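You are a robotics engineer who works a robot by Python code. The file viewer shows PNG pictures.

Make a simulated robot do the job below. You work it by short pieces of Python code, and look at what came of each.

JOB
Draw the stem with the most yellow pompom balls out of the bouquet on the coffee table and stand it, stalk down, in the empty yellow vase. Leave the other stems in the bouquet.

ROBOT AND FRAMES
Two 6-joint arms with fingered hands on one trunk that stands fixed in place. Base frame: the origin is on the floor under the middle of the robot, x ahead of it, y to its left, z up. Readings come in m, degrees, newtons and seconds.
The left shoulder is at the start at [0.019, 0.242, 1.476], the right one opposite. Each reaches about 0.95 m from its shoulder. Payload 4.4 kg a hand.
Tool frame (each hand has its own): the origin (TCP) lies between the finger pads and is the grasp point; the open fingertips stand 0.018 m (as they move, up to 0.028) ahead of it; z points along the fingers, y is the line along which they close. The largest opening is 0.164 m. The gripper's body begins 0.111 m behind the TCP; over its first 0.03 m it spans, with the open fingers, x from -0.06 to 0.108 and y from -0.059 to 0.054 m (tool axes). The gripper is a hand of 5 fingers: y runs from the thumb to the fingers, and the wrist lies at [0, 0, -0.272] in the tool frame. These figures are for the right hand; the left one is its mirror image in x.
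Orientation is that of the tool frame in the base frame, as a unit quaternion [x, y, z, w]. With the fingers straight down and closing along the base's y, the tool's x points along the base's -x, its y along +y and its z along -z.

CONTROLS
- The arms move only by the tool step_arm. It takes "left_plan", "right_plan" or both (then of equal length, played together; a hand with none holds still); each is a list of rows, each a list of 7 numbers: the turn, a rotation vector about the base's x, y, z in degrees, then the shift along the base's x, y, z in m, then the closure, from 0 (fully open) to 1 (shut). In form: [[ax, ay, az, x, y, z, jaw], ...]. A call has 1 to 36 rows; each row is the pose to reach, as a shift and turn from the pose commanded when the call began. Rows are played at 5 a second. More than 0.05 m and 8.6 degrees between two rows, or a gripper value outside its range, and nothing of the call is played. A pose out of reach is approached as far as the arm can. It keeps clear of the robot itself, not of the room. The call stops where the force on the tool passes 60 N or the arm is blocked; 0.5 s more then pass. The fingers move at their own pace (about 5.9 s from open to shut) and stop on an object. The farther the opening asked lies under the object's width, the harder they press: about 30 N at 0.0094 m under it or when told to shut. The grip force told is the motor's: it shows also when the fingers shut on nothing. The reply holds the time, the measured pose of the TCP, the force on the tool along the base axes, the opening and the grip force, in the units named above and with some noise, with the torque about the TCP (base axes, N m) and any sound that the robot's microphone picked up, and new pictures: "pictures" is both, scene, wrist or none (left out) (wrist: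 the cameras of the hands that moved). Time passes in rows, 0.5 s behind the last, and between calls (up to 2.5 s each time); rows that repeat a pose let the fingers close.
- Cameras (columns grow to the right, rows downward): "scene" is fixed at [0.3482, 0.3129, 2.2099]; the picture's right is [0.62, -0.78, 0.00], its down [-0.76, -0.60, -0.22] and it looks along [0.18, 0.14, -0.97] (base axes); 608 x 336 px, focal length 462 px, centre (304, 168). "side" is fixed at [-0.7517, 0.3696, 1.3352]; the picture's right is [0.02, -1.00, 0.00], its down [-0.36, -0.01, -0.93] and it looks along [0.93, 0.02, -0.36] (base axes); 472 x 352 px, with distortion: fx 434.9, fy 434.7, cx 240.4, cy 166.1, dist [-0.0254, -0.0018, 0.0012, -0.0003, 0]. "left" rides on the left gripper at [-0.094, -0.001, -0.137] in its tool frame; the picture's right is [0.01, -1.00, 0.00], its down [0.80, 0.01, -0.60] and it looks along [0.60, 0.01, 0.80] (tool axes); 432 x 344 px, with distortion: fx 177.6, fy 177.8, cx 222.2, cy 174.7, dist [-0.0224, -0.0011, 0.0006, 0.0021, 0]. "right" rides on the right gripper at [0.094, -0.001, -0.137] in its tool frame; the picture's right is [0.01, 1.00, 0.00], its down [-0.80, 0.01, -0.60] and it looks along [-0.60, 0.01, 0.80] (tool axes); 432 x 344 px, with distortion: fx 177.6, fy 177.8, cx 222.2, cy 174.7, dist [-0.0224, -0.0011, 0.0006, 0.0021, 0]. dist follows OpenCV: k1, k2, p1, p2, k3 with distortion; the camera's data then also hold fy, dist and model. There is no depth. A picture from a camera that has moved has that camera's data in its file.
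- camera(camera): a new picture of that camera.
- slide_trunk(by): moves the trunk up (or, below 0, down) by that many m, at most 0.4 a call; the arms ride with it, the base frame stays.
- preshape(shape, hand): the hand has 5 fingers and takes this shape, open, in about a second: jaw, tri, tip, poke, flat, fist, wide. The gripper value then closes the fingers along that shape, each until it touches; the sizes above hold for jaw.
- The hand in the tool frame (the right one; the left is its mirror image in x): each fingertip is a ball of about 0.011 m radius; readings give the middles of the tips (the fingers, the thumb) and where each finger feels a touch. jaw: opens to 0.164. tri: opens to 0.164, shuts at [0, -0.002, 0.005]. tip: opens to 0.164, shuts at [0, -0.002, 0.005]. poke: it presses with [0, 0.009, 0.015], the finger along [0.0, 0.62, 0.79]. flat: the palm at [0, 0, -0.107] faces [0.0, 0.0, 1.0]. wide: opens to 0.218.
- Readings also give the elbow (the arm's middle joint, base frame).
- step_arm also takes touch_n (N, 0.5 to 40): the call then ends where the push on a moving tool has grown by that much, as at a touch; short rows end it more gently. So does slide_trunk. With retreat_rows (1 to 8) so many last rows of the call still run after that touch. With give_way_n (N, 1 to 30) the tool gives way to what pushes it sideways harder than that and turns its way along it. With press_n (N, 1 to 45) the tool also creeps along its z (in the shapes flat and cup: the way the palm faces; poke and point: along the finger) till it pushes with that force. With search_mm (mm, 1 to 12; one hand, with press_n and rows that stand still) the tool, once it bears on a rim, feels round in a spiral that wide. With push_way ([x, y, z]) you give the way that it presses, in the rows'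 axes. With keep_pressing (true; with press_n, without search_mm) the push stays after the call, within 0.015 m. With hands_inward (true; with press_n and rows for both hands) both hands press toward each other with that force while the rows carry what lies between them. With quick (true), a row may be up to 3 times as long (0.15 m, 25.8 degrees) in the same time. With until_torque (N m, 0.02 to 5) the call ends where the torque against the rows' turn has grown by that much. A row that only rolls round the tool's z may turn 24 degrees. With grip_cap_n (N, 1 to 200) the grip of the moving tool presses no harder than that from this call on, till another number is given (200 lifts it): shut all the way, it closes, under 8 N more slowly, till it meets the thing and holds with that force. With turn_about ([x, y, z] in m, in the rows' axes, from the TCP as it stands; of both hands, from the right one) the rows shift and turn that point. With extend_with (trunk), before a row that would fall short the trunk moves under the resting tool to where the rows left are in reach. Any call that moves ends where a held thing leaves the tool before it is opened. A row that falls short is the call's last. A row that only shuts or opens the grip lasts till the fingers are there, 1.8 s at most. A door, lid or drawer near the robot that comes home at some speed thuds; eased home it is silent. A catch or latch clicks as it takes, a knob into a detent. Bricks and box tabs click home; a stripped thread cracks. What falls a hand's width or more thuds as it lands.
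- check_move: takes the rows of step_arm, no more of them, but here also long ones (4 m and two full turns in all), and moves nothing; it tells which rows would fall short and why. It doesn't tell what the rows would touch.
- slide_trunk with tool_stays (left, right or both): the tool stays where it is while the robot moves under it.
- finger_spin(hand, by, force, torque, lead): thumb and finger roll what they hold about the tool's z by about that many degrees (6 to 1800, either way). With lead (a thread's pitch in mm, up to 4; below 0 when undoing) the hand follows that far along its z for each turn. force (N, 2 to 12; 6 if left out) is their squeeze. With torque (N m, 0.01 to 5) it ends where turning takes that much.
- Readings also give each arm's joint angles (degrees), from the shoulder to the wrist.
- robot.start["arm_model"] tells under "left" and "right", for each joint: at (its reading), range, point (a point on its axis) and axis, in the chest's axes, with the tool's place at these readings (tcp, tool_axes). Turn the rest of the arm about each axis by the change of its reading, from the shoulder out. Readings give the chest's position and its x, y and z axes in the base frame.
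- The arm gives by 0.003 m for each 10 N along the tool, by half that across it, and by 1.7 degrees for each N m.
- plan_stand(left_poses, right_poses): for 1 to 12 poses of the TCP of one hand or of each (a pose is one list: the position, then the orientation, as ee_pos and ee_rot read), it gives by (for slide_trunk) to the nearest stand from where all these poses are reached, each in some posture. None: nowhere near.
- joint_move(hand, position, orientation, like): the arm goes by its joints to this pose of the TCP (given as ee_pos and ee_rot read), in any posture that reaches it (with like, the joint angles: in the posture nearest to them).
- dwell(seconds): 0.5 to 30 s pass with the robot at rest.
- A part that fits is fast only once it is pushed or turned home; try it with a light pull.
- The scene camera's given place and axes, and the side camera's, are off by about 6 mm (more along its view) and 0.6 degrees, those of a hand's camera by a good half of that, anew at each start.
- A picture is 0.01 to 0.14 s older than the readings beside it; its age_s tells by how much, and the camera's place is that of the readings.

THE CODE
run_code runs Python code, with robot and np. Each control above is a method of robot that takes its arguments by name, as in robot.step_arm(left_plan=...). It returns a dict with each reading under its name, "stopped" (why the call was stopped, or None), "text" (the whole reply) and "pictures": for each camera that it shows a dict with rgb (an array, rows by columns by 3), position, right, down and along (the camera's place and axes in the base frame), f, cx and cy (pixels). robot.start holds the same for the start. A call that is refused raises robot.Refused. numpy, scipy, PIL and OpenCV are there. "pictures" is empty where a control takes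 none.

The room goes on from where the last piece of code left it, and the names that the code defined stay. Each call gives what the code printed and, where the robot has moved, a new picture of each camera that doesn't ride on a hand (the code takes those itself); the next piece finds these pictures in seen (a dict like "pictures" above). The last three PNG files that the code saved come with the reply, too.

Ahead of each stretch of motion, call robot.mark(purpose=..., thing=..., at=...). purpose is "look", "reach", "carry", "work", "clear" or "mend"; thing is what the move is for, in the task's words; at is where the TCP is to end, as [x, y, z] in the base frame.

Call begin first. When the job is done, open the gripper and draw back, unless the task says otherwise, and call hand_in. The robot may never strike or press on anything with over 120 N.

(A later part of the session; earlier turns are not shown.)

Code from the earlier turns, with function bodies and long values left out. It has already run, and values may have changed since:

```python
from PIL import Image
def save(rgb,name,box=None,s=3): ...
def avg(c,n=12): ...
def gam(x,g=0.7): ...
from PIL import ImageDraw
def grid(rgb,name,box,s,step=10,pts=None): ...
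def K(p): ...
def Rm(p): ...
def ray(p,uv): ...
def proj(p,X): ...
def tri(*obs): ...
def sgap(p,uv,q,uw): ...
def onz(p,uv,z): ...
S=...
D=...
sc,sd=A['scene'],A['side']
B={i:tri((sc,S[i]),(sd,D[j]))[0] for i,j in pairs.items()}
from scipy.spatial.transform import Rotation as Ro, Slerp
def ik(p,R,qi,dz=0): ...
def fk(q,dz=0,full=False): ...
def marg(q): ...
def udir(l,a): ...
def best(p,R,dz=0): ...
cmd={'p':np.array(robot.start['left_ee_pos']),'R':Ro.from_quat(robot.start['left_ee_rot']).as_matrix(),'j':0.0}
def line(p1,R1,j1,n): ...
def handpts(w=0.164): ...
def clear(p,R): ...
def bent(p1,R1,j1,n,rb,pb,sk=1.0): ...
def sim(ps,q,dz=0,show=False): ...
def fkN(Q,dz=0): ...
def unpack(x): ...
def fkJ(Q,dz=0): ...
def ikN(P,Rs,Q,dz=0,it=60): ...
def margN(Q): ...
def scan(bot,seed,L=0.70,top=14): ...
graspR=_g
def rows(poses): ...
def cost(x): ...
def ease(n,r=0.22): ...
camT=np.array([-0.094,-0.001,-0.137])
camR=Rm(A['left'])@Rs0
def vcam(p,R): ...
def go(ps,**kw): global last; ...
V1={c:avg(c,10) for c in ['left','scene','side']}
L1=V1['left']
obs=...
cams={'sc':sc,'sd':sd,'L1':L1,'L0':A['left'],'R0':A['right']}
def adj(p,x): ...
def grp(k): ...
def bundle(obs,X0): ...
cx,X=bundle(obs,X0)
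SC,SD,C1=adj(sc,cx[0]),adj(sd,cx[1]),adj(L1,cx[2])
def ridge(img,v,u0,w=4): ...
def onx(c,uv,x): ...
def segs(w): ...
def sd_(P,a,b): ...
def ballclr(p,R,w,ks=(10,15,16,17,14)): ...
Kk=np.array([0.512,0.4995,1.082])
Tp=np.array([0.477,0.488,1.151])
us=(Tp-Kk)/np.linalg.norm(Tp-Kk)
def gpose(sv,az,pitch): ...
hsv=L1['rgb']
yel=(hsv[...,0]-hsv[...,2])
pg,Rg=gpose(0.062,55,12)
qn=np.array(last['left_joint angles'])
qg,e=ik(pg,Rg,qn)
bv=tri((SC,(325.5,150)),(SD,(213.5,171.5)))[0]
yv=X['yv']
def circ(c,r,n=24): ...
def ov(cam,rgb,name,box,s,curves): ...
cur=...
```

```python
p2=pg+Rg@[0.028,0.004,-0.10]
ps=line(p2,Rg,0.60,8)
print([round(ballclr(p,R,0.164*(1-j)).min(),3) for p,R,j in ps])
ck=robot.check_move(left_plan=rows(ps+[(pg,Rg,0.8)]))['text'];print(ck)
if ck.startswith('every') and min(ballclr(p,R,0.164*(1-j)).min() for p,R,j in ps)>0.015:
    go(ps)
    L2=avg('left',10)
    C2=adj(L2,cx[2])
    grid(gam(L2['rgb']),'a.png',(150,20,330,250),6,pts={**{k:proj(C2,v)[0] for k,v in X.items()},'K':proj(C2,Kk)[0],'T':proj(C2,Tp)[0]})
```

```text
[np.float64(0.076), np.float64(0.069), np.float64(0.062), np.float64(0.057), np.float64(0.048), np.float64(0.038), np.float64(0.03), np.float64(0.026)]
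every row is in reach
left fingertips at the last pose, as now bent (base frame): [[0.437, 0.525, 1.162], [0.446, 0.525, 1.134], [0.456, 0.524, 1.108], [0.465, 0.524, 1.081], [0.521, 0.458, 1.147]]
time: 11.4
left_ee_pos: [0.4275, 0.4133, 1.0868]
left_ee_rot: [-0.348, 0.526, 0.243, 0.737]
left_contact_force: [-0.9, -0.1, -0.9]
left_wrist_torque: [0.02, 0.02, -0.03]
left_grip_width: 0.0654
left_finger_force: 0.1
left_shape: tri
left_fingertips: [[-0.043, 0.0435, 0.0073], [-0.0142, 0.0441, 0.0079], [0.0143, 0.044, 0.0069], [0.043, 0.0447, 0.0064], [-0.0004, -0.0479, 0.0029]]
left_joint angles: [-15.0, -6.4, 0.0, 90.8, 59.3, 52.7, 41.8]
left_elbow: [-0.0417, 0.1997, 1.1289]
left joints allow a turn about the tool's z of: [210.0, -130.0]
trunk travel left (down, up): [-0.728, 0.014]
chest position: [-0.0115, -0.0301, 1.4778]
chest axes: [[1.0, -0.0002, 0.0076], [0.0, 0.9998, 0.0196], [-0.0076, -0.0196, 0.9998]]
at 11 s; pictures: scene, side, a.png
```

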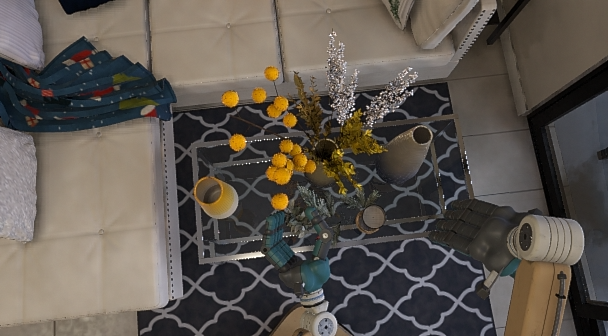

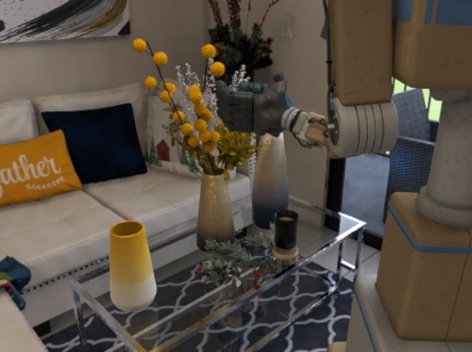

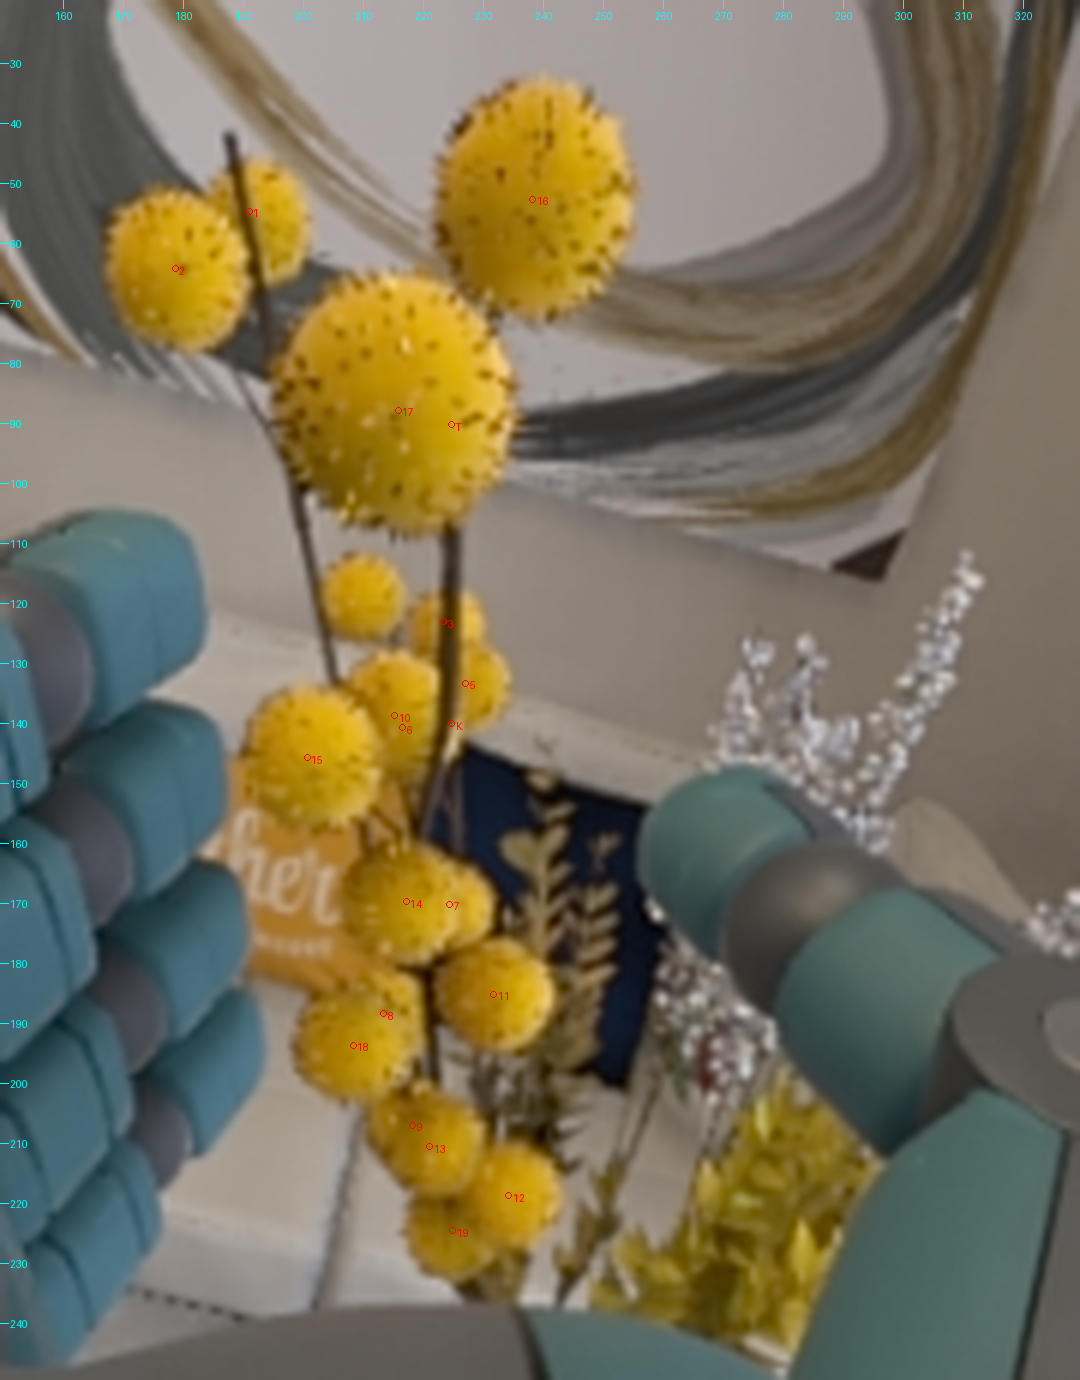

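```python
LP2={1:(192,56.6),2:(178.7,64.6),15:(201.3,145.7),16:(238.6,53.6),17:(215,87.8),11:(231.6,184.8),18:(208.8,192.6),12:(234,218.4),14:(216.8,169.8),10:(215.3,138),13:(220.6,209.6),19:(224.8,224)}
cams['L2']=L2
obs2=obs+[('L2',k,uv,0.5) for k,uv in LP2.items()]+[('L2',4,(209.5,119),0.5),('sc',4,S[4],0.4),('sd',4,D[3],0.5)]
X0={**X,4:B[4]}
cx,X=bundle(obs2,X0)
SC,SD,C1,C2=adj(sc,cx[0]),adj(sd,cx[1]),adj(L1,cx[2]),adj(L2,cx[2])
for k in (10,15,16,17,'yv'): print(k,X[k])
def ridge2(img,v,u0,w=4):
    g=img[v,:,0];k=int(round(u0));seg=g[k-w:k+w+1];bg=np.linspace(seg[0],seg[-1],2*w+1);dd=np.clip((bg-seg)/(bg-seg.min()),0,None);dd[dd<0.15]=0
    return k-w+(dd*np.arange(2*w+1)).sum()/dd.sum(),dd.sum()
r2=[(ridge2(L2['rgb'],v,224.5),v) for v in range(109,139,2)];print(np.round([[a[0],a[1],v] for a,v in r2],2))
r1=[(ridge(L1['rgb'],v,230.4-(v-87)*0.12)[0],v) for v in list(range(89,102))+list(range(109,125))]
def plane(c,uvs):
    Dd=np.array([ray(c,uv)[1] for uv in uvs]);return np.linalg.svd(Dd)[2][-1],c['position']
n1,o1=plane(C1,r1);n2,o2=plane(C2,[(a[0],v) for a,v in r2])
def onpl(c,uv,n,o0):
    o,d=ray(c,uv);return o+d*((o0-o)@n)/(d@n)
f1=np.polyfit([v for _,v in r1],[a for a,_ in r1],1)
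for v in (87,106.5,120,133.5):
    Y=onpl(C1,(np.polyval(f1,v),v),n2,o2);print(v,Y.round(4),proj(SD,Y),proj(C2,Y))
grid(gam(L2['rgb']),'a.png',(195,60,255,170),11,step=5)
```

```text
rms 0.5601194564721549
[[ 0.596  0.062  0.087 -0.343  1.981 -3.343]
 [ 0.123 -0.157 -0.178  1.692  0.176  5.993]
 [ 0.306 -0.099 -0.018 -1.312  1.815 -3.909]
 [ 0.078 -0.509 -0.34   1.626  1.137 -2.504]]
('L1', 1, (151, 64.7), 0.5) [2.694 1.689]
('sd', 10, (193.6, 90.8), 0.4) [-0.304 -1.955]
('L2', 1, (192, 56.6), 0.5) [-0.81  -2.259]
10 [0.518 0.531 1.073]
15 [0.484 0.523 1.063]
16 [0.475 0.48  1.191]
17 [0.431 0.454 1.149]
yv [0.349 0.72  0.705]
[[224.73   3.39 109.  ]
 [224.81   3.27 111.  ]
 [224.82   3.14 113.  ]
 [224.75   3.23 115.  ]
 [224.59   3.14 117.  ]
 [224.49   3.06 119.  ]
 [224.54   3.14 121.  ]
 [224.33   3.4  123.  ]
 [224.26   3.42 125.  ]
 [224.38   3.24 127.  ]
 [224.06   3.76 129.  ]
 [224.18   3.63 131.  ]
 [224.38   3.   133.  ]
 [224.32   3.01 135.  ]
 [223.98   3.11 137.  ]]
87 [0.477 0.489 1.151] [[205.624  65.463]] [[225.325  89.94 ]]
106.5 [0.488 0.493 1.124] [[205.03   74.284]] [[224.744 111.59 ]]
120 [0.497 0.496 1.104] [[204.58   80.897]] [[224.363 126.019]]
133.5 [0.507 0.499 1.081] [[204.095  87.982]] [[223.998 140.011]]
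at 11 s; pictures: a.png
```

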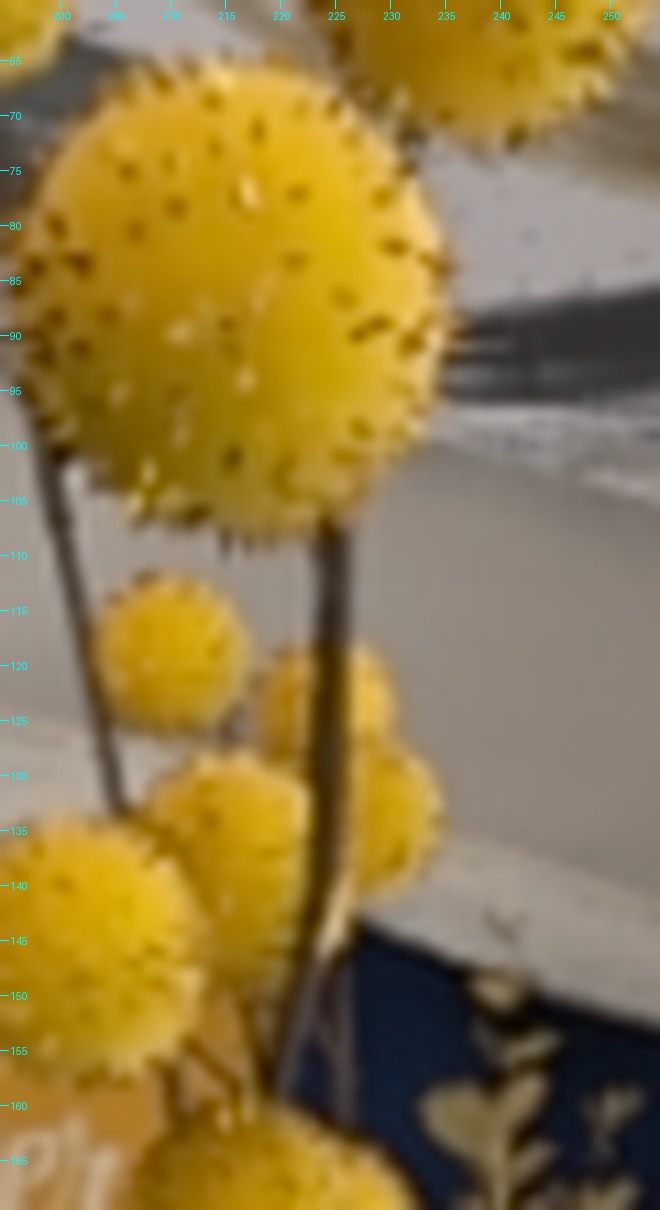

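```python
Tp=onpl(C1,(np.polyval(f1,87),87),n2,o2);Kk=onpl(C1,(np.polyval(f1,133.5),133.5),n2,o2);us=(Tp-Kk)/np.linalg.norm(Tp-Kk);print(us,np.linalg.norm(Tp-Kk))
def toolpose(L):
    R=Rm(L).T@camR;return L['position']-R@camT,R
pT,RT=toolpose(L2);print(pT.round(4),cmd['p'].round(4),np.degrees(Ro.from_matrix(RT@cmd['R'].T).as_rotvec()))
print([toolpose(robot.camera(camera='left')['pictures']['left'])[0].round(4).tolist() for i in range(3)])
tips=np.array([[-.043,.0438,.007],[-.014,.0438,.007],[.014,.0438,.007],[.043,.0438,.007],[0,-.047,.003]])
def sph(c,P,r):
    d=P-c['position'];D_=np.linalg.norm(d);d/=D_;a=np.cross(d,[0.1,0.2,1]);a/=np.linalg.norm(a);b=np.cross(d,a)
    return np.array([P+r*(np.cos(t)*a+np.sin(t)*b) for t in np.linspace(0,2*np.pi,20,endpoint=False)])
W=tips@RT.T+pT
ov(C2,L2['rgb'],'a.png',(135,95,305,225),7,[sph(C2,w,r) for w,r in zip(W,[.011]*4+[.014])])
S2=avg('scene',10)
ov(SC,S2['rgb'],'b.png',(250,185,350,275),11,[sph(SC,w,r) for w,r in zip(list(W)+[X[17]],[.011]*4+[.014,.0185])])
for pitch in (8,14):
  for az in (50,56,62):
    for sv in (0.056,0.06,0.064):
        p,R=gpose(sv,az,pitch)
        print(pitch,az,sv,(1000*ballclr(p,R,0.02,(10,15,16,17))).round(0),(1000*ballclr(p,R,0.004,(10,15,16,17))).round(0))
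```

```text
[-0.398 -0.124  0.909] 0.07602284731701649
[0.427 0.412 1.086] [0.427 0.412 1.088] [ 0.196  0.031 -0.064]
[[0.4274, 0.4123, 1.0859], [0.4274, 0.4123, 1.0859], [0.4274, 0.4123, 1.0859]]
8 50 0.056 [12. -3.  7. 13.] [12.  1.  0.  9.]
8 50 0.06 [15.  1.  6. 14.] [15.  5. -2. 10.]
8 50 0.064 [18.  5.  4. 13.] [18.  8. -3.  9.]
8 56 0.056 [13. -2.  8.  8.] [13.  2.  1.  4.]
8 56 0.06 [16.  2.  6.  9.] [15.  6. -1.  5.]
8 56 0.064 [19.  5.  5.  8.] [18.  9. -3.  4.]
8 62 0.056 [15. -1.  8.  3.] [14.  4.  1. -1.]
8 62 0.06 [17.  2.  7.  4.] [16.  6. -0.  0.]
8 62 0.064 [20.  6.  6.  3.] [19. 10. -2. -0.]
14 50 0.056 [16. -1.  8. 13.] [15.  3.  1.  9.]
14 50 0.06 [18.  2.  6. 12.] [18.  6. -1.  8.]
14 50 0.064 [21.  6.  5. 12.] [21. 10. -2.  8.]
14 56 0.056 [17. -0.  9.  8.] [16.  5.  2.  4.]
14 56 0.06 [20.  3.  7.  7.] [19.  7. -0.  3.]
14 56 0.064 [22.  7.  6.  7.] [22. 11. -2.  3.]
14 62 0.056 [19.  1.  9.  4.] [18.  6.  3.  0.]
14 62 0.06 [21.  4.  8.  3.] [20.  8.  1. -1.]
14 62 0.064 [24.  8.  7.  2.] [23. 11. -1. -2.]
at 11 s; pictures: a.png, b.png
```

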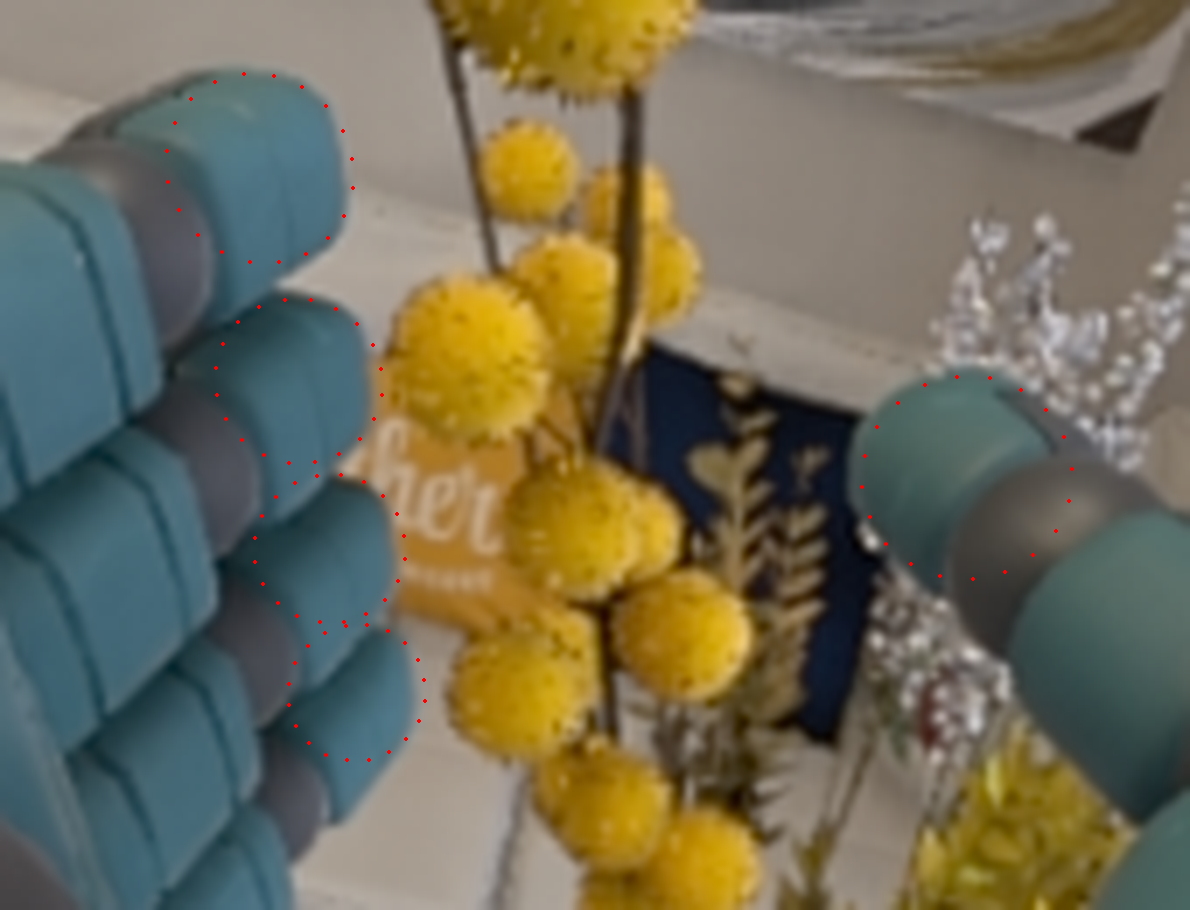

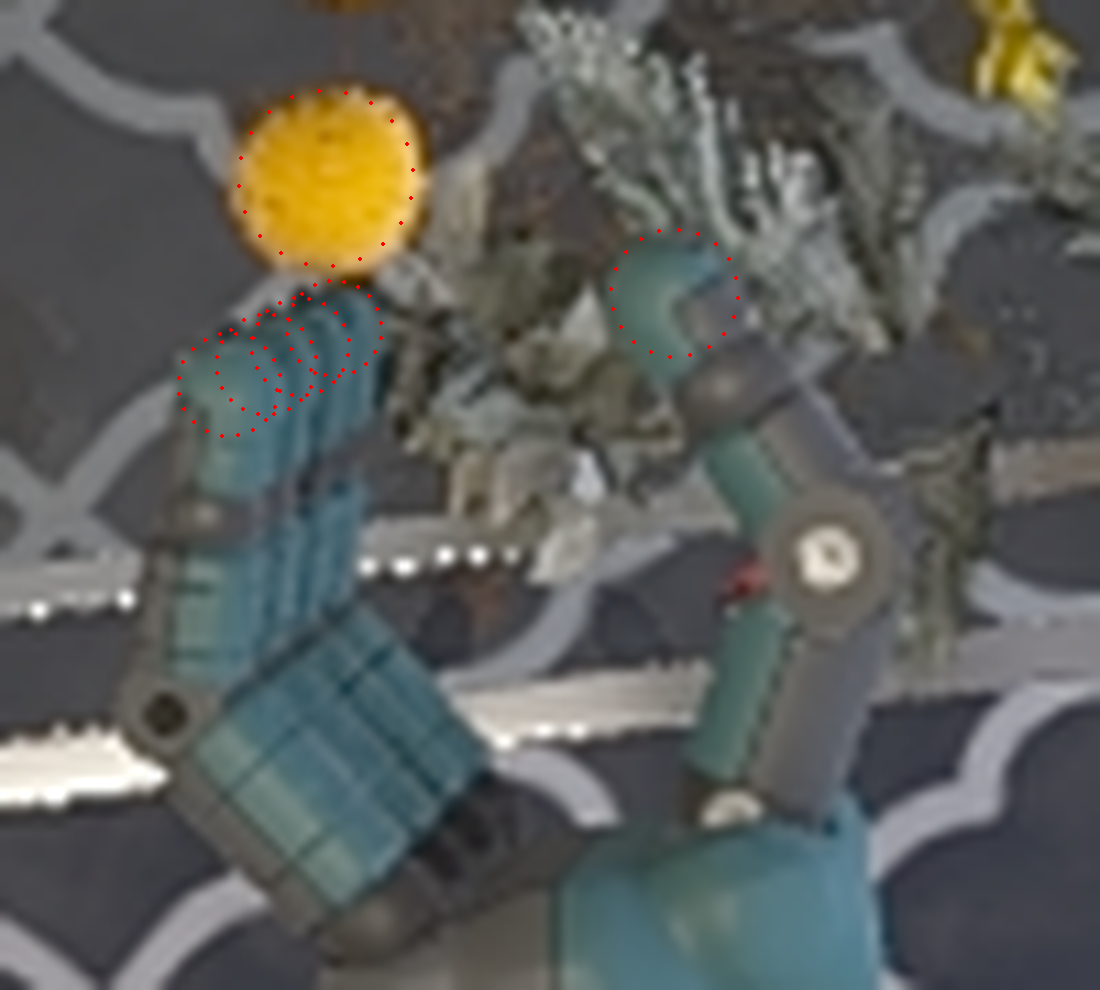

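```python
pg,Rg=gpose(0.058,56,12);pg=pg+0.0005*Rg[:,2]
dp=cmd['p']-pT;dR=cmd['R']@RT.T
o0=Rg.T@(pT-pg);print(o0,dp,(X[17]-pg)@Rg)
db=[0.094,0.083,0.069,0.055,0.043,0.032,0.023,0.015,0.008,0.003,0]
ww=[0.064,0.062,0.060,0.056,0.051,0.046,0.040,0.035,0.030,0.025,0.020]
xx=[0.9,0.7,0.45,0.22,0.08,0,0,0,0,0,0]
yy=[0.005,0.007,0.009,0.009,0.008,0.006,0.004,0.002,0.001,0,0]
sl=Slerp([0,1],Ro.from_matrix([RT,Rg]))
tr=[(pg+Rg@[o0[0]*x,y,-d],sl(min(1,(i+1)/5)).as_matrix(),1-w/0.164) for i,(d,w,x,y) in enumerate(zip(db,ww,xx,yy))]
cl=np.array([ballclr(p,R,0.164*(1-j)) for p,R,j in tr]);print((cl*1000).round(0))
if cl.min()>0:
    robot.mark(purpose='reach',thing='the stem with the most yellow pompom balls',at=[float(x) for x in pg])
    go([(p+dp,dR@R,j) for p,R,j in tr])
    L3=avg('left',8);S3=avg('scene',8);D3=avg('side',8);C3=adj(L3,cx[2])
    pT,RT=toolpose(L3);print('err tool',Rg.T@(pT-pg),np.degrees(Ro.from_matrix(RT@Rg.T).as_rotvec()))
    ov(C3,L3['rgb'],'a.png',(130,60,320,250),6,[np.linspace(Kk,Tp,10)]+[sph(C3,X[k],.0185) for k in (15,16,17)])
    ov(SC,S3['rgb'],'b.png',(245,140,335,235),11,[sph(SC,X[k],.0185) for k in (15,16,17)])
    ov(SD,D3['rgb'],'c.png',(170,30,270,130),11,[sph(SD,X[k],.0185) for k in (15,16,17)])
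```

```text
[ 0.034  0.006 -0.099] [-0.001 -0.     0.002] [-0.028  0.013 -0.055]
[[105.  73.  84.  20. 101.]
 [ 95.  63.  74.  12.  95.]
 [ 83.  51.  62.   7.  89.]
 [ 71.  39.  50.   6.  83.]
 [ 61.  29.  39.   8.  78.]
 [ 50.  20.  30.   9.  72.]
 [ 40.  12.  22.   9.  65.]
 [ 32.   6.  16.   9.  60.]
 [ 25.   2.  12.  10.  57.]
 [ 20.   1.   9.  10.  54.]
 [ 17.   1.   8.   8.  53.]]
time: 14.1
left_ee_pos: [0.4794, 0.4892, 1.1339]
left_ee_rot: [-0.363, 0.546, 0.25, 0.713]
left_contact_force: [-0.1, -0.1, 0.4]
left_wrist_torque: [0.01, 0.0, 0.01]
left_grip_width: 0.0246
left_finger_force: 6.6
left_shape: tri
left_fingertips: [[-0.0432, 0.0214, 0.0061], [-0.014, 0.0209, 0.0057], [0.0142, 0.0211, 0.0063], [0.0433, 0.021, 0.0065], [-0.0004, -0.0258, 0.0016]]
left_joint angles: [-7.9, 6.4, 0.0, 96.3, 86.5, 51.9, 22.0]
left_elbow: [-0.0013, 0.2826, 1.1224]
left joints allow a turn about the tool's z of: [190.0, -150.0]
trunk travel left (down, up): [-0.728, 0.014]
chest position: [-0.0098, -0.0287, 1.4761]
chest axes: [[1.0, -0.0001, 0.0071], [0.0, 0.9998, 0.0191], [-0.0071, -0.0191, 0.9998]]
err tool [-0.001  0.001 -0.001] [-0.057 -0.127 -0.001]
at 14 s; pictures: scene, side, a.png, b.png, c.png
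```

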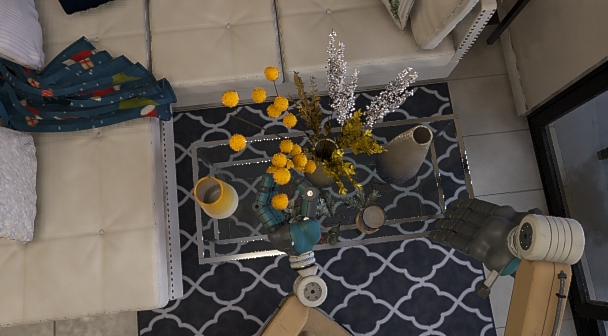

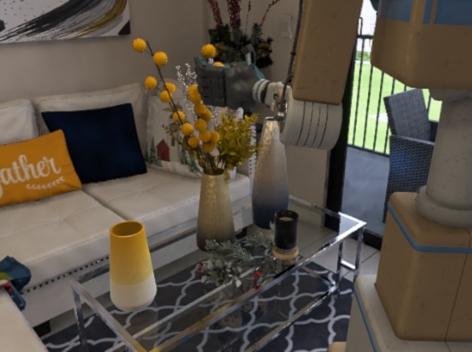

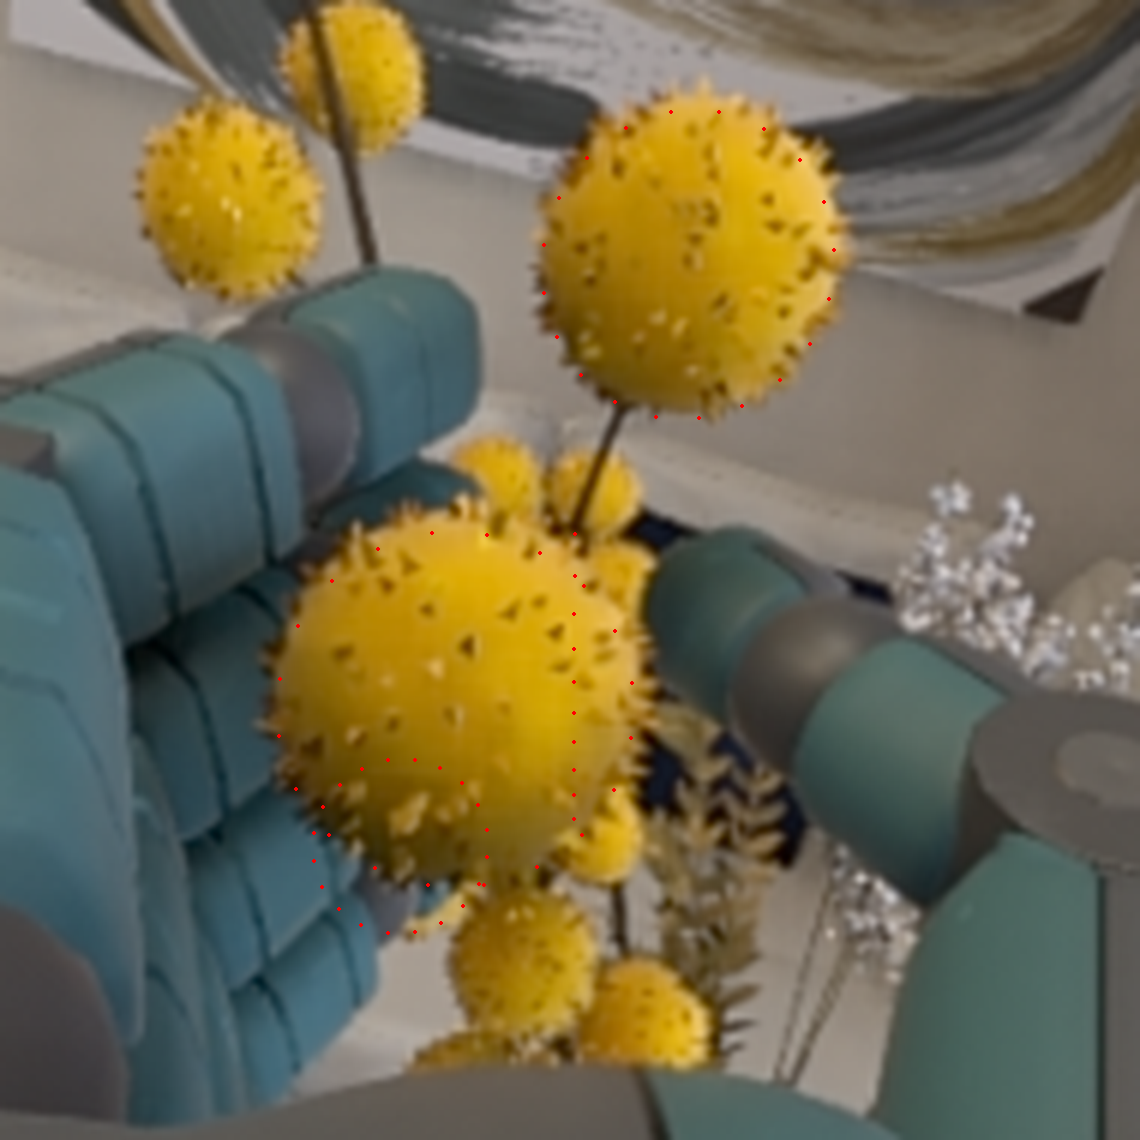

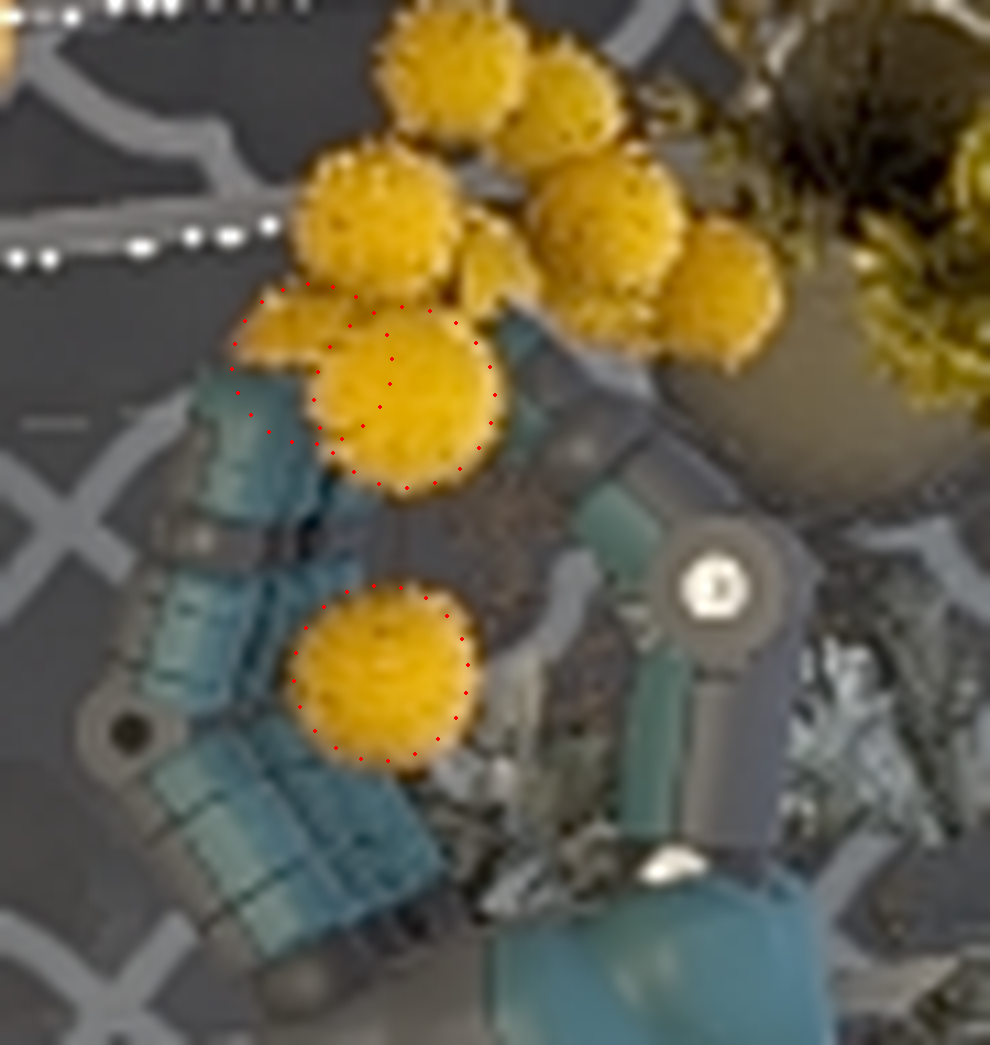

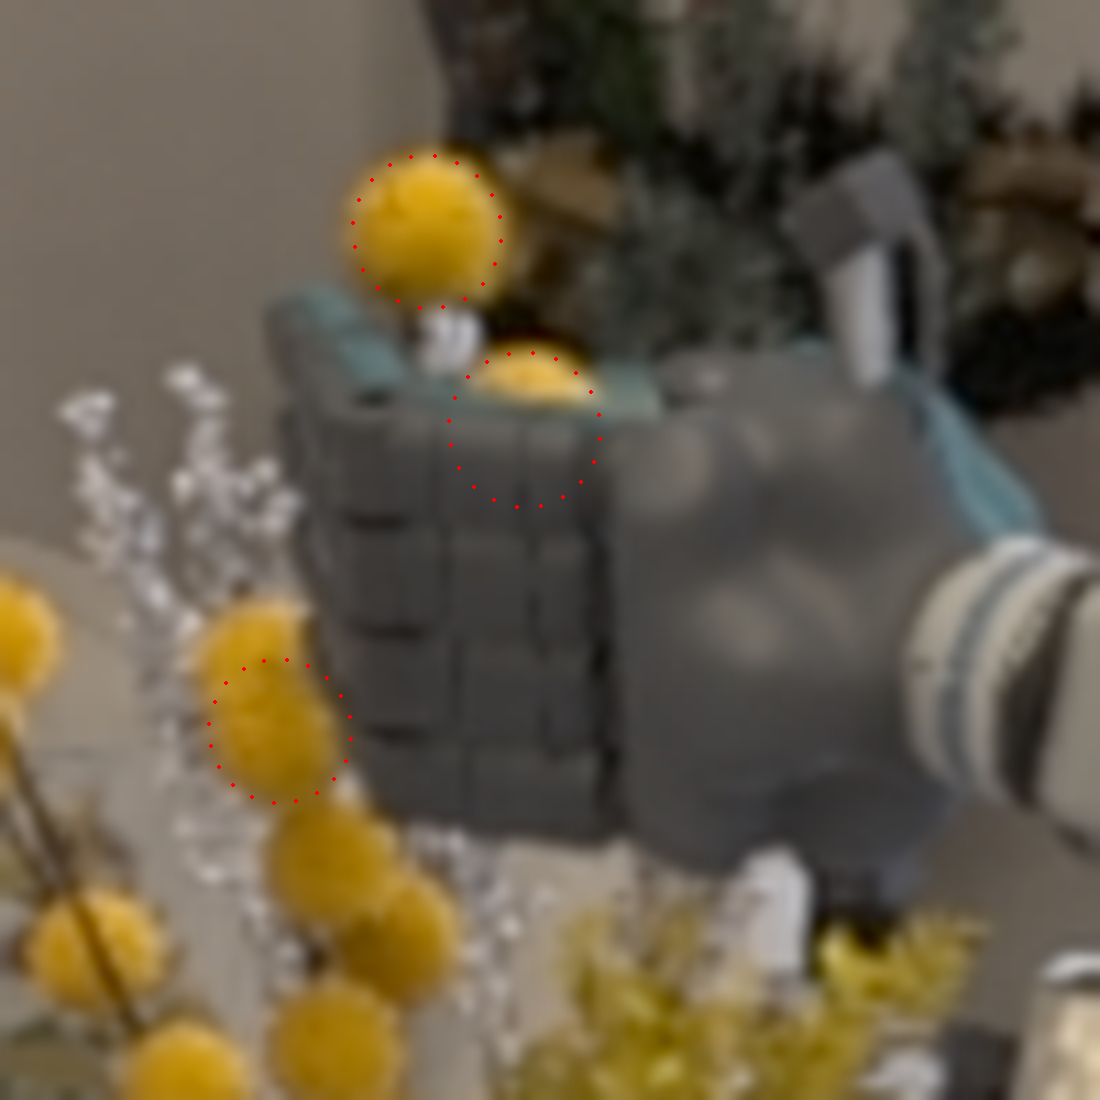

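```python
pc=cmd['p']+0.0015*Rg[:,2]
go([(pc,cmd['R'],j) for j in (0.91,0.94,0.97,1,1,1)],grip_cap_n=20)
def views(n=6): 
    return avg('left',n),avg('scene',n),avg('side',n)
L4,S4,D4=views();C4=adj(L4,cx[2]);pT,RT=toolpose(L4)
ov(C4,L4['rgb'],'a.png',(130,60,320,250),6,[np.linspace(Kk,Tp,10)]+[sph(C4,X[k],.0185) for k in (15,16,17)])
ov(SC,S4['rgb'],'b.png',(245,130,335,225),11,[sph(SC,X[k],.0185) for k in (15,16,17,12,8,9)])
```

```text
time: 16.4
left_ee_pos: [0.4827, 0.4903, 1.1331]
left_ee_rot: [-0.364, 0.545, 0.248, 0.713]
left_contact_force: [0.4, -0.3, 0.7]
left_mean force: [0.72, -0.28, 0.0]
left_wrist_torque: [-0.07, -0.03, 0.01]
left_grip_width: 0.0069
left_finger_force: 20.1
left_shape: tri
left_fingertips: [[-0.0428, 0.0113, 0.0048], [-0.0142, 0.0118, 0.0045], [0.0136, 0.0108, 0.0049], [0.0429, 0.0111, 0.0047], [-0.0002, -0.0125, 0.0011]]
left_touch: [[-0.0468, 0.0036, 0.0038], [-0.0145, 0.0015, 0.003], [0.0118, 0.0032, 0.005], -, [-0.0012, -0.0025, 0.0054]]
left_joint angles: [-7.8, 6.8, 0.0, 96.1, 86.9, 52.0, 22.1]
left_elbow: [0.0008, 0.284, 1.124]
left joints allow a turn about the tool's z of: [190.0, -150.0]
trunk travel left (down, up): [-0.728, 0.014]
chest position: [-0.0096, -0.0288, 1.4761]
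chest axes: [[1.0, -0.0001, 0.0069], [0.0, 0.9998, 0.0191], [-0.0069, -0.0191, 0.9998]]
at 16 s; pictures: scene, side, a.png, b.png
```

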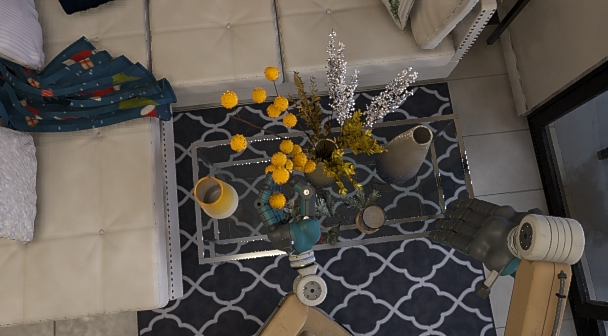

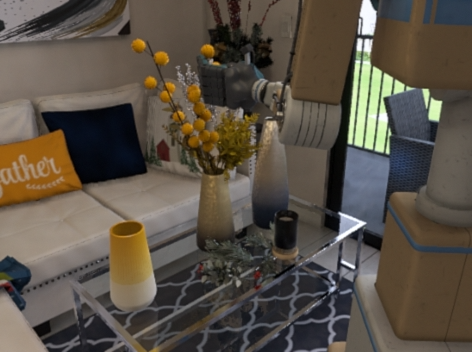

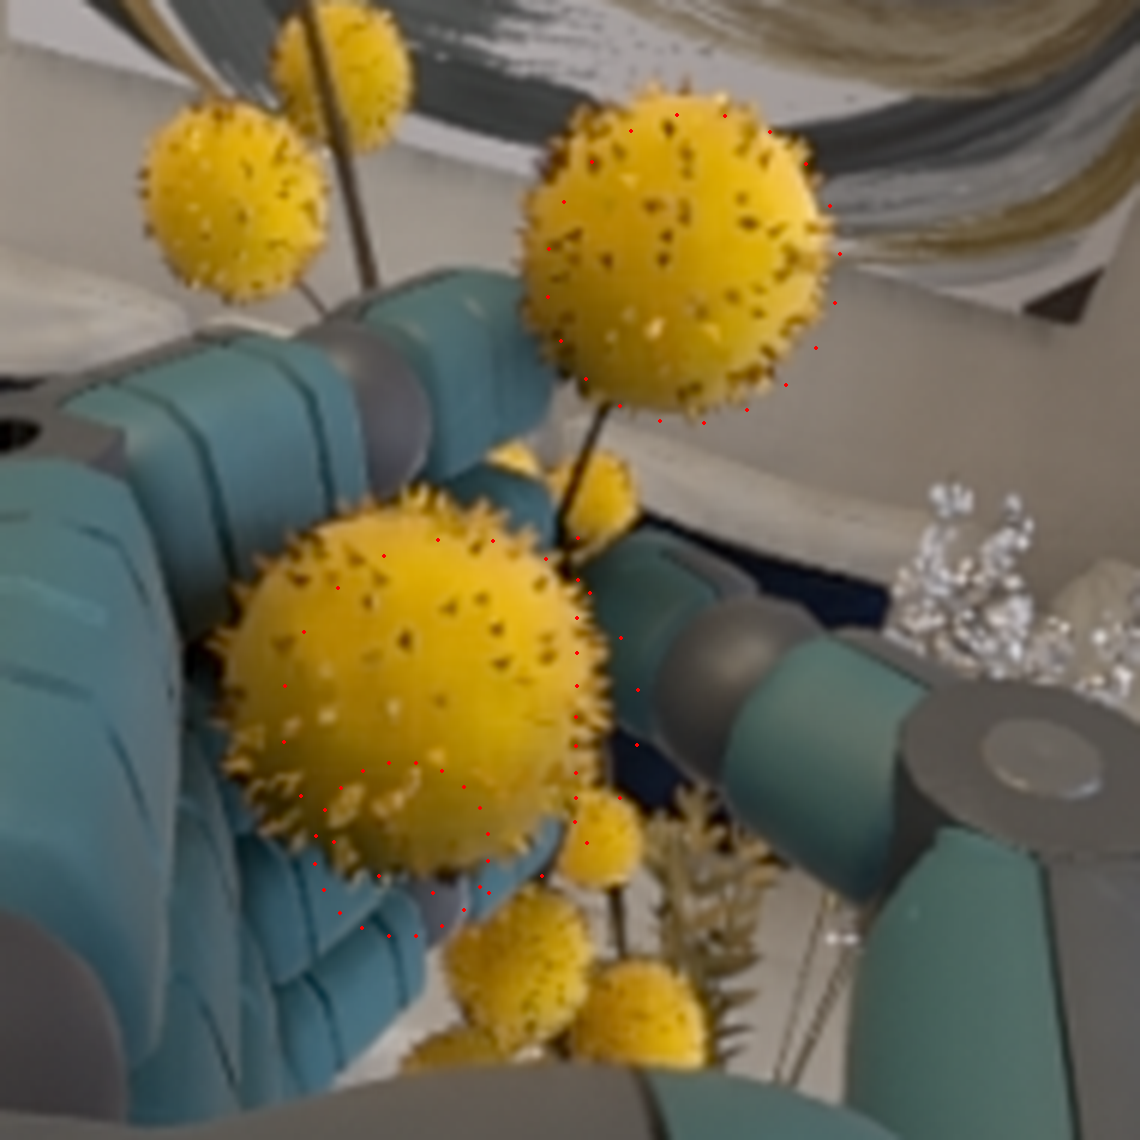

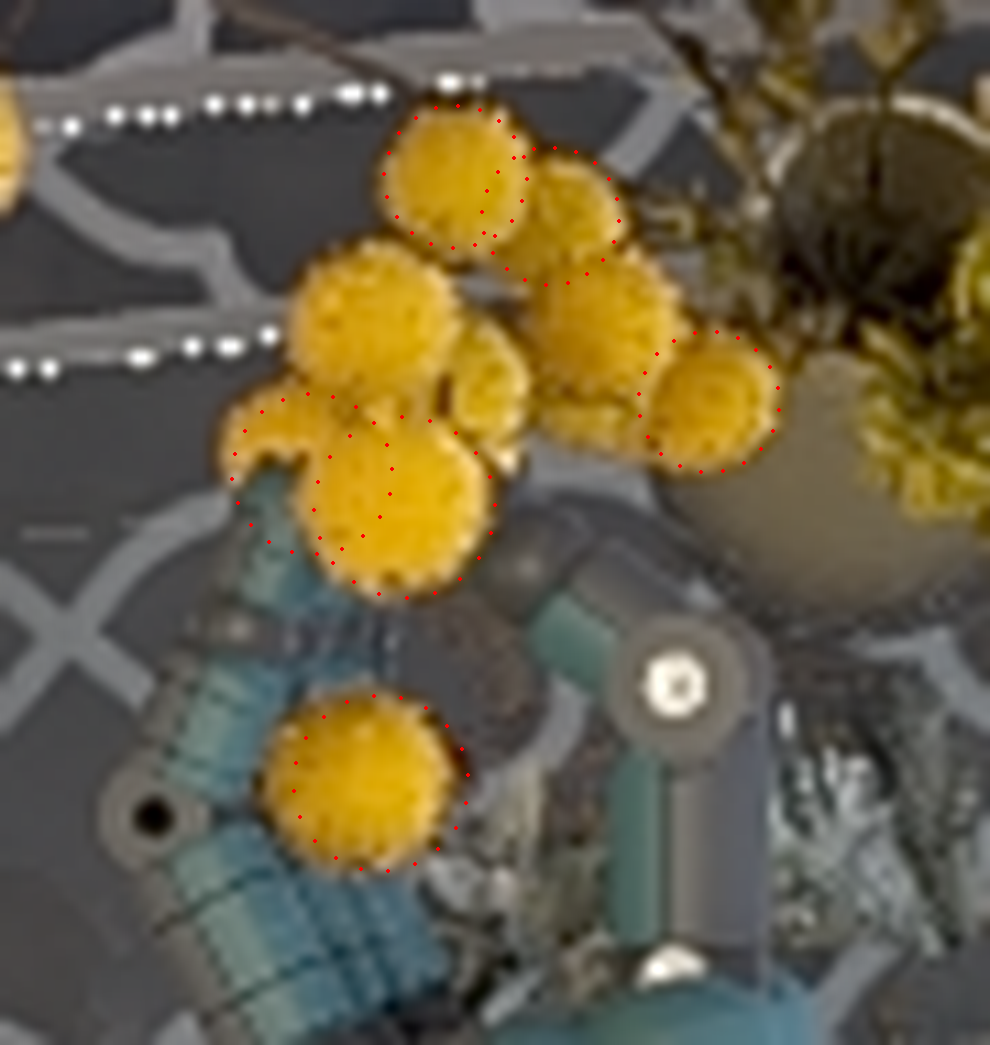

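```python
pG,RG_=pT.copy(),RT.copy()
bot0=np.array([0.745,0.47,0.46]);rim0=np.array([0.656,0.492,0.747])
stalkT=(np.array([bot0,rim0,[0.62,0.502,0.827],[0.547,0.521,0.988],[0.528,0.52,1.04],Kk,Tp])-pG)@RG_
ax0=(pG-bot0)/np.linalg.norm(pG-bot0);Ls=np.linalg.norm(pG-bot0);print(ax0,Ls,stalkT)
def rotto(a,b):
    c=np.cross(a,b);n=np.linalg.norm(c);return np.eye(3) if n<1e-9 else Ro.from_rotvec(c/n*np.arctan2(n,a@b)).as_matrix()
ez=np.array([0,0,1.])
Rup=rotto(ax0,ez)@RG_;print('upright hand z',Rup[:,2],np.degrees(np.arctan2(Rup[1,2],Rup[0,2])))
def spose(bot,l,a,yaw):
    R=rotto(ez,udir(l,a))@Ro.from_rotvec([0,0,np.radians(yaw)]).as_matrix()@Rup
    return np.array(bot)-R@stalkT[0],R
def scan(bot,ls,as_):
    c=[(l,a,y) for l in ls for a in as_ for y in range(-30,81,10)]
    PR=[spose(bot,*k) for k in c]
    Q,e,sv=ikN(np.array([x[0] for x in PR]),np.array([x[1] for x in PR]),np.tile([5,30,0,120,110,80,-20.],(len(c),1)));m=margN(Q)
    res={}
    for i in range(len(c)):
        if e[i]<1e-3 and m[i]>4: res.setdefault(c[i][:2],[]).append(i)
    for k,v in res.items():
        b=max(v,key=lambda i:min(m[i],sv[i]*300));print(k,[c[i][2] for i in v],c[b][2],Q[b].round(0),round(sv[b],3),PR[b][0])
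print('out');scan([0.64,0.495,0.79],(21,17,13,9),(175,-165,-140))
print('over');scan([0.35,0.71,0.73],(10,14,18,22),(-120,-100,-80,-60))
print('in');scan([0.35,0.765,0.46],(18,22),(-120,-100,-80,-60))
```

```text
[-0.366  0.026  0.93 ] 0.7248208063333524 [[ 0.722 -0.043  0.049]
 [ 0.421 -0.034  0.054]
 [ 0.333 -0.021  0.051]
 [ 0.158  0.005  0.045]
 [ 0.103  0.006  0.04 ]
 [ 0.058 -0.002  0.017]
 [-0.017 -0.002  0.001]]
upright hand z [ 0.612  0.788 -0.068] 52.140917051233416
out
(21, -165) [20, 30, 40, 50] 40 [ 30.  -1.   0. 123.  81.  96. -45.] 0.111 [0.389 0.428 1.467]
(21, -140) [40, 50] 50 [ 41. -10.   0.  96.  62. 104. -34.] 0.122 [0.441 0.328 1.467]
(17, 175) [20, 30] 20 [ 24.  31.   0. 133. 126. 108. -45.] 0.078 [0.429 0.513 1.483]
(17, -165) [10, 20, 30, 40] 30 [ 31.   4.   0. 123.  93.  93. -51.] 0.116 [0.435 0.44  1.483]
(17, -140) [0, 20, 30, 40, 50] 40 [ 40.  -7.   0. 100.  72.  96. -41.] 0.126 [0.478 0.359 1.483]
(13, 175) [0, 10, 20, 30] 10 [ 25.  37.   0. 132. 138. 103. -44.] 0.075 [0.478 0.509 1.496]
(13, -165) [0, 10, 20, 30, 40] 20 [ 32.  11.   0. 123. 107.  92. -55.] 0.113 [0.483 0.453 1.496]
(13, -140) [-10, 0, 10, 20, 30, 40] 30 [ 40.  -1.   0. 105.  86.  91. -48.] 0.137 [0.515 0.39  1.496]
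(9, 175) [0, 10, 20, 30, 40] 10 [ 32.  33.   0. 123. 137.  99. -49.] 0.095 [0.527 0.505 1.506]
(9, -165) [-10, 0, 10, 20, 30, 40] 10 [ 33.  21.   0. 123. 125.  93. -56.] 0.105 [0.53  0.466 1.506]
(9, -140) [-10, 0, 10, 20, 30, 40] 10 [ 35.   9.   0. 118. 114.  85. -60.] 0.117 [0.553 0.422 1.506]
over
(10, -80) [30, 40] 30 [ 10.  44.   0. 130. 127. 110. -47.] 0.077 [0.372 0.586 1.444]
(10, -60) [20, 30, 40] 30 [ 15.  44.   0. 122. 129. 108. -48.] 0.092 [0.413 0.601 1.444]
(14, -100) [30, 40, 50] 40 [  9.  25.   0. 132.  99. 103. -52.] 0.101 [0.32  0.537 1.433]
(14, -80) [20, 30, 40, 50] 40 [ 16.  23.   0. 121.  99. 100. -53.] 0.128 [0.38  0.537 1.433]
(14, -60) [10, 20, 30, 40, 50] 30 [ 18.  29.   0. 119. 114.  98. -56.] 0.118 [0.438 0.558 1.433]
(18, -120) [50] 50 [  4.  18.   0. 137.  86. 105. -47.] 0.089 [0.238 0.516 1.419]
(18, -100) [30, 40, 50, 60] 50 [ 12.  10.   0. 124.  79.  98. -46.] 0.124 [0.311 0.489 1.419]
(18, -80) [20, 30, 40, 50, 60] 40 [ 15.   9.   0. 118.  85.  90. -50.] 0.139 [0.389 0.489 1.419]
(18, -60) [0, 10, 20, 30, 40, 50, 60] 30 [ 19.  17.   0. 114. 101.  89. -57.] 0.132 [0.462 0.516 1.419]
(22, -120) [50, 60] 60 [  6.   7.   0. 132.  70. 104. -40.] 0.094 [0.214 0.475 1.402]
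(22, -100) [30, 40, 50, 60] 50 [  8.  -4.   0. 122.  65.  89. -37.] 0.11 [0.303 0.443 1.402]
(22, -80) [10, 20, 30, 40, 50, 60] 40 [ 14.  -2.   0. 114.  72.  84. -44.] 0.133 [0.397 0.443 1.402]
(22, -60) [-10, 0, 10, 20, 30, 40, 50, 60] 30 [ 20.   7.   0. 108.  90.  83. -54.] 0.134 [0.486 0.475 1.402]
in
(18, -120) [-30, -20, -10, 0, 10, 20, 30, 40, 50] 20 [-31.  12.   0. 110.  85.  71.  17.] 0.119 [0.238 0.571 1.149]
(18, -100) [-30, -20, -10, 0, 10, 20, 30, 40, 50] 10 [-28.  10.   0. 109.  82.  60.   8.] 0.104 [0.311 0.544 1.149]
(18, -80) [-30, -20, -10, 0, 10, 20, 30, 40, 50] 20 [-10.   9.   0.  97.  87.  71.  -6.] 0.115 [0.389 0.544 1.149]
(18, -60) [-30, -20, -10, 0, 10, 20, 30, 40, 50, 60] 20 [  1.  14.   0.  88.  96.  72. -14.] 0.11 [0.462 0.571 1.149]
(22, -120) [-30, -20, -10, 0, 10, 20, 30, 40, 50] 10 [-39.   6.   0. 106.  67.  64.  32.] 0.116 [0.214 0.53  1.132]
(22, -100) [-30, -20, -10, 0, 10, 20, 30, 40, 50] 0 [-34.   6.   0. 107.  65.  52.  20.] 0.099 [0.303 0.498 1.132]
(22, -80) [-30, -20, -10, 0, 10, 20, 30, 40, 50] 0 [-21.   7.   0. 104.  79.  49.  -3.] 0.088 [0.397 0.498 1.132]
(22, -60) [-30, -20, -10, 0, 10, 20, 30, 40, 50] 20 [  5.   8.   0.  80.  87.  72. -12.] 0.105 [0.486 0.53  1.132]
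at 16 s; pictures: none, as the robot has not moved
```

```python
d1=np.array([-0.29,0.04,0.956]);d1/=np.linalg.norm(d1)
ps=line(cmd['p']+0.14*d1,cmd['R'],1,12)
ck=robot.check_move(left_plan=rows(ps))['text'];print(ck,ik(ps[-1][0],ps[-1][1],np.array(last['left_joint angles'])))
if ck.startswith('every'):
    robot.mark(purpose='carry',thing='the stem with the most yellow pompom balls, out of the bouquet',at=[0.48,0.45,1.5])
    go(ps)
    L5,S5,D5=views();pT,RT=toolpose(L5)
    def poly(P,n=4): return np.vstack([np.linspace(a,b,n,endpoint=False) for a,b in zip(P[:-1],P[1:])]+[P[-1:]])
    ballT={k:(X[k]-pG)@RG_ for k in (16,17,10,15,14,11,18,13,12,19)}
    cur=[poly(stalkT@RT.T+pT),np.array(list(ballT.values()))@RT.T+pT]
    ov(SD,D5['rgb'],'a.png',(120,0,280,260),5,cur);ov(SC,S5['rgb'],'b.png',(205,50,385,250),6,cur)
    ov(adj(L5,cx[2]),L5['rgb'],'c.png',(100,40,350,260),4,cur)
```

```text
every row is in reach
left fingertips at the last pose, as now bent (base frame): [[0.425, 0.509, 1.306], [0.433, 0.508, 1.278], [0.441, 0.506, 1.251], [0.449, 0.505, 1.224], [0.452, 0.49, 1.27]] (array([-12.074,  11.959,   0.   , 123.917, 109.141,  56.605,  -6.641]), np.float64(1.5160059486202076e-11))
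time: 19.9
left_ee_pos: [0.4427, 0.4963, 1.2669]
left_ee_rot: [-0.364, 0.545, 0.249, 0.713]
left_contact_force: [0.4, -1.0, -0.2]
left_wrist_torque: [-0.11, -0.03, -0.03]
left_grip_width: 0.0054
left_finger_force: 20.3
left_shape: tri
left_fingertips: [[-0.0434, 0.0107, 0.0043], [-0.0132, 0.0092, 0.0049], [0.0138, 0.0099, 0.0053], [0.0428, 0.01, 0.0052], [0.0, -0.0107, -0.0003]]
left_touch: [[-0.0477, 0.0005, 0.0045], [-0.0145, 0.001, 0.0064], [0.0091, 0.0019, 0.0063], -, [0.0019, -0.0002, 0.0025]]
left_joint angles: [-11.8, 12.4, 0.0, 122.7, 108.7, 56.6, -5.3]
left_elbow: [-0.0245, 0.316, 1.1343]
left joints allow a turn about the tool's z of: [160.0, -180.0]
trunk travel left (down, up): [-0.728, 0.014]
chest position: [-0.0101, -0.0284, 1.4761]
chest axes: [[1.0, -0.0001, 0.0073], [0.0, 0.9998, 0.0188], [-0.0073, -0.0188, 0.9998]]
at 20 s; pictures: scene, side, a.png, b.png, c.png
```

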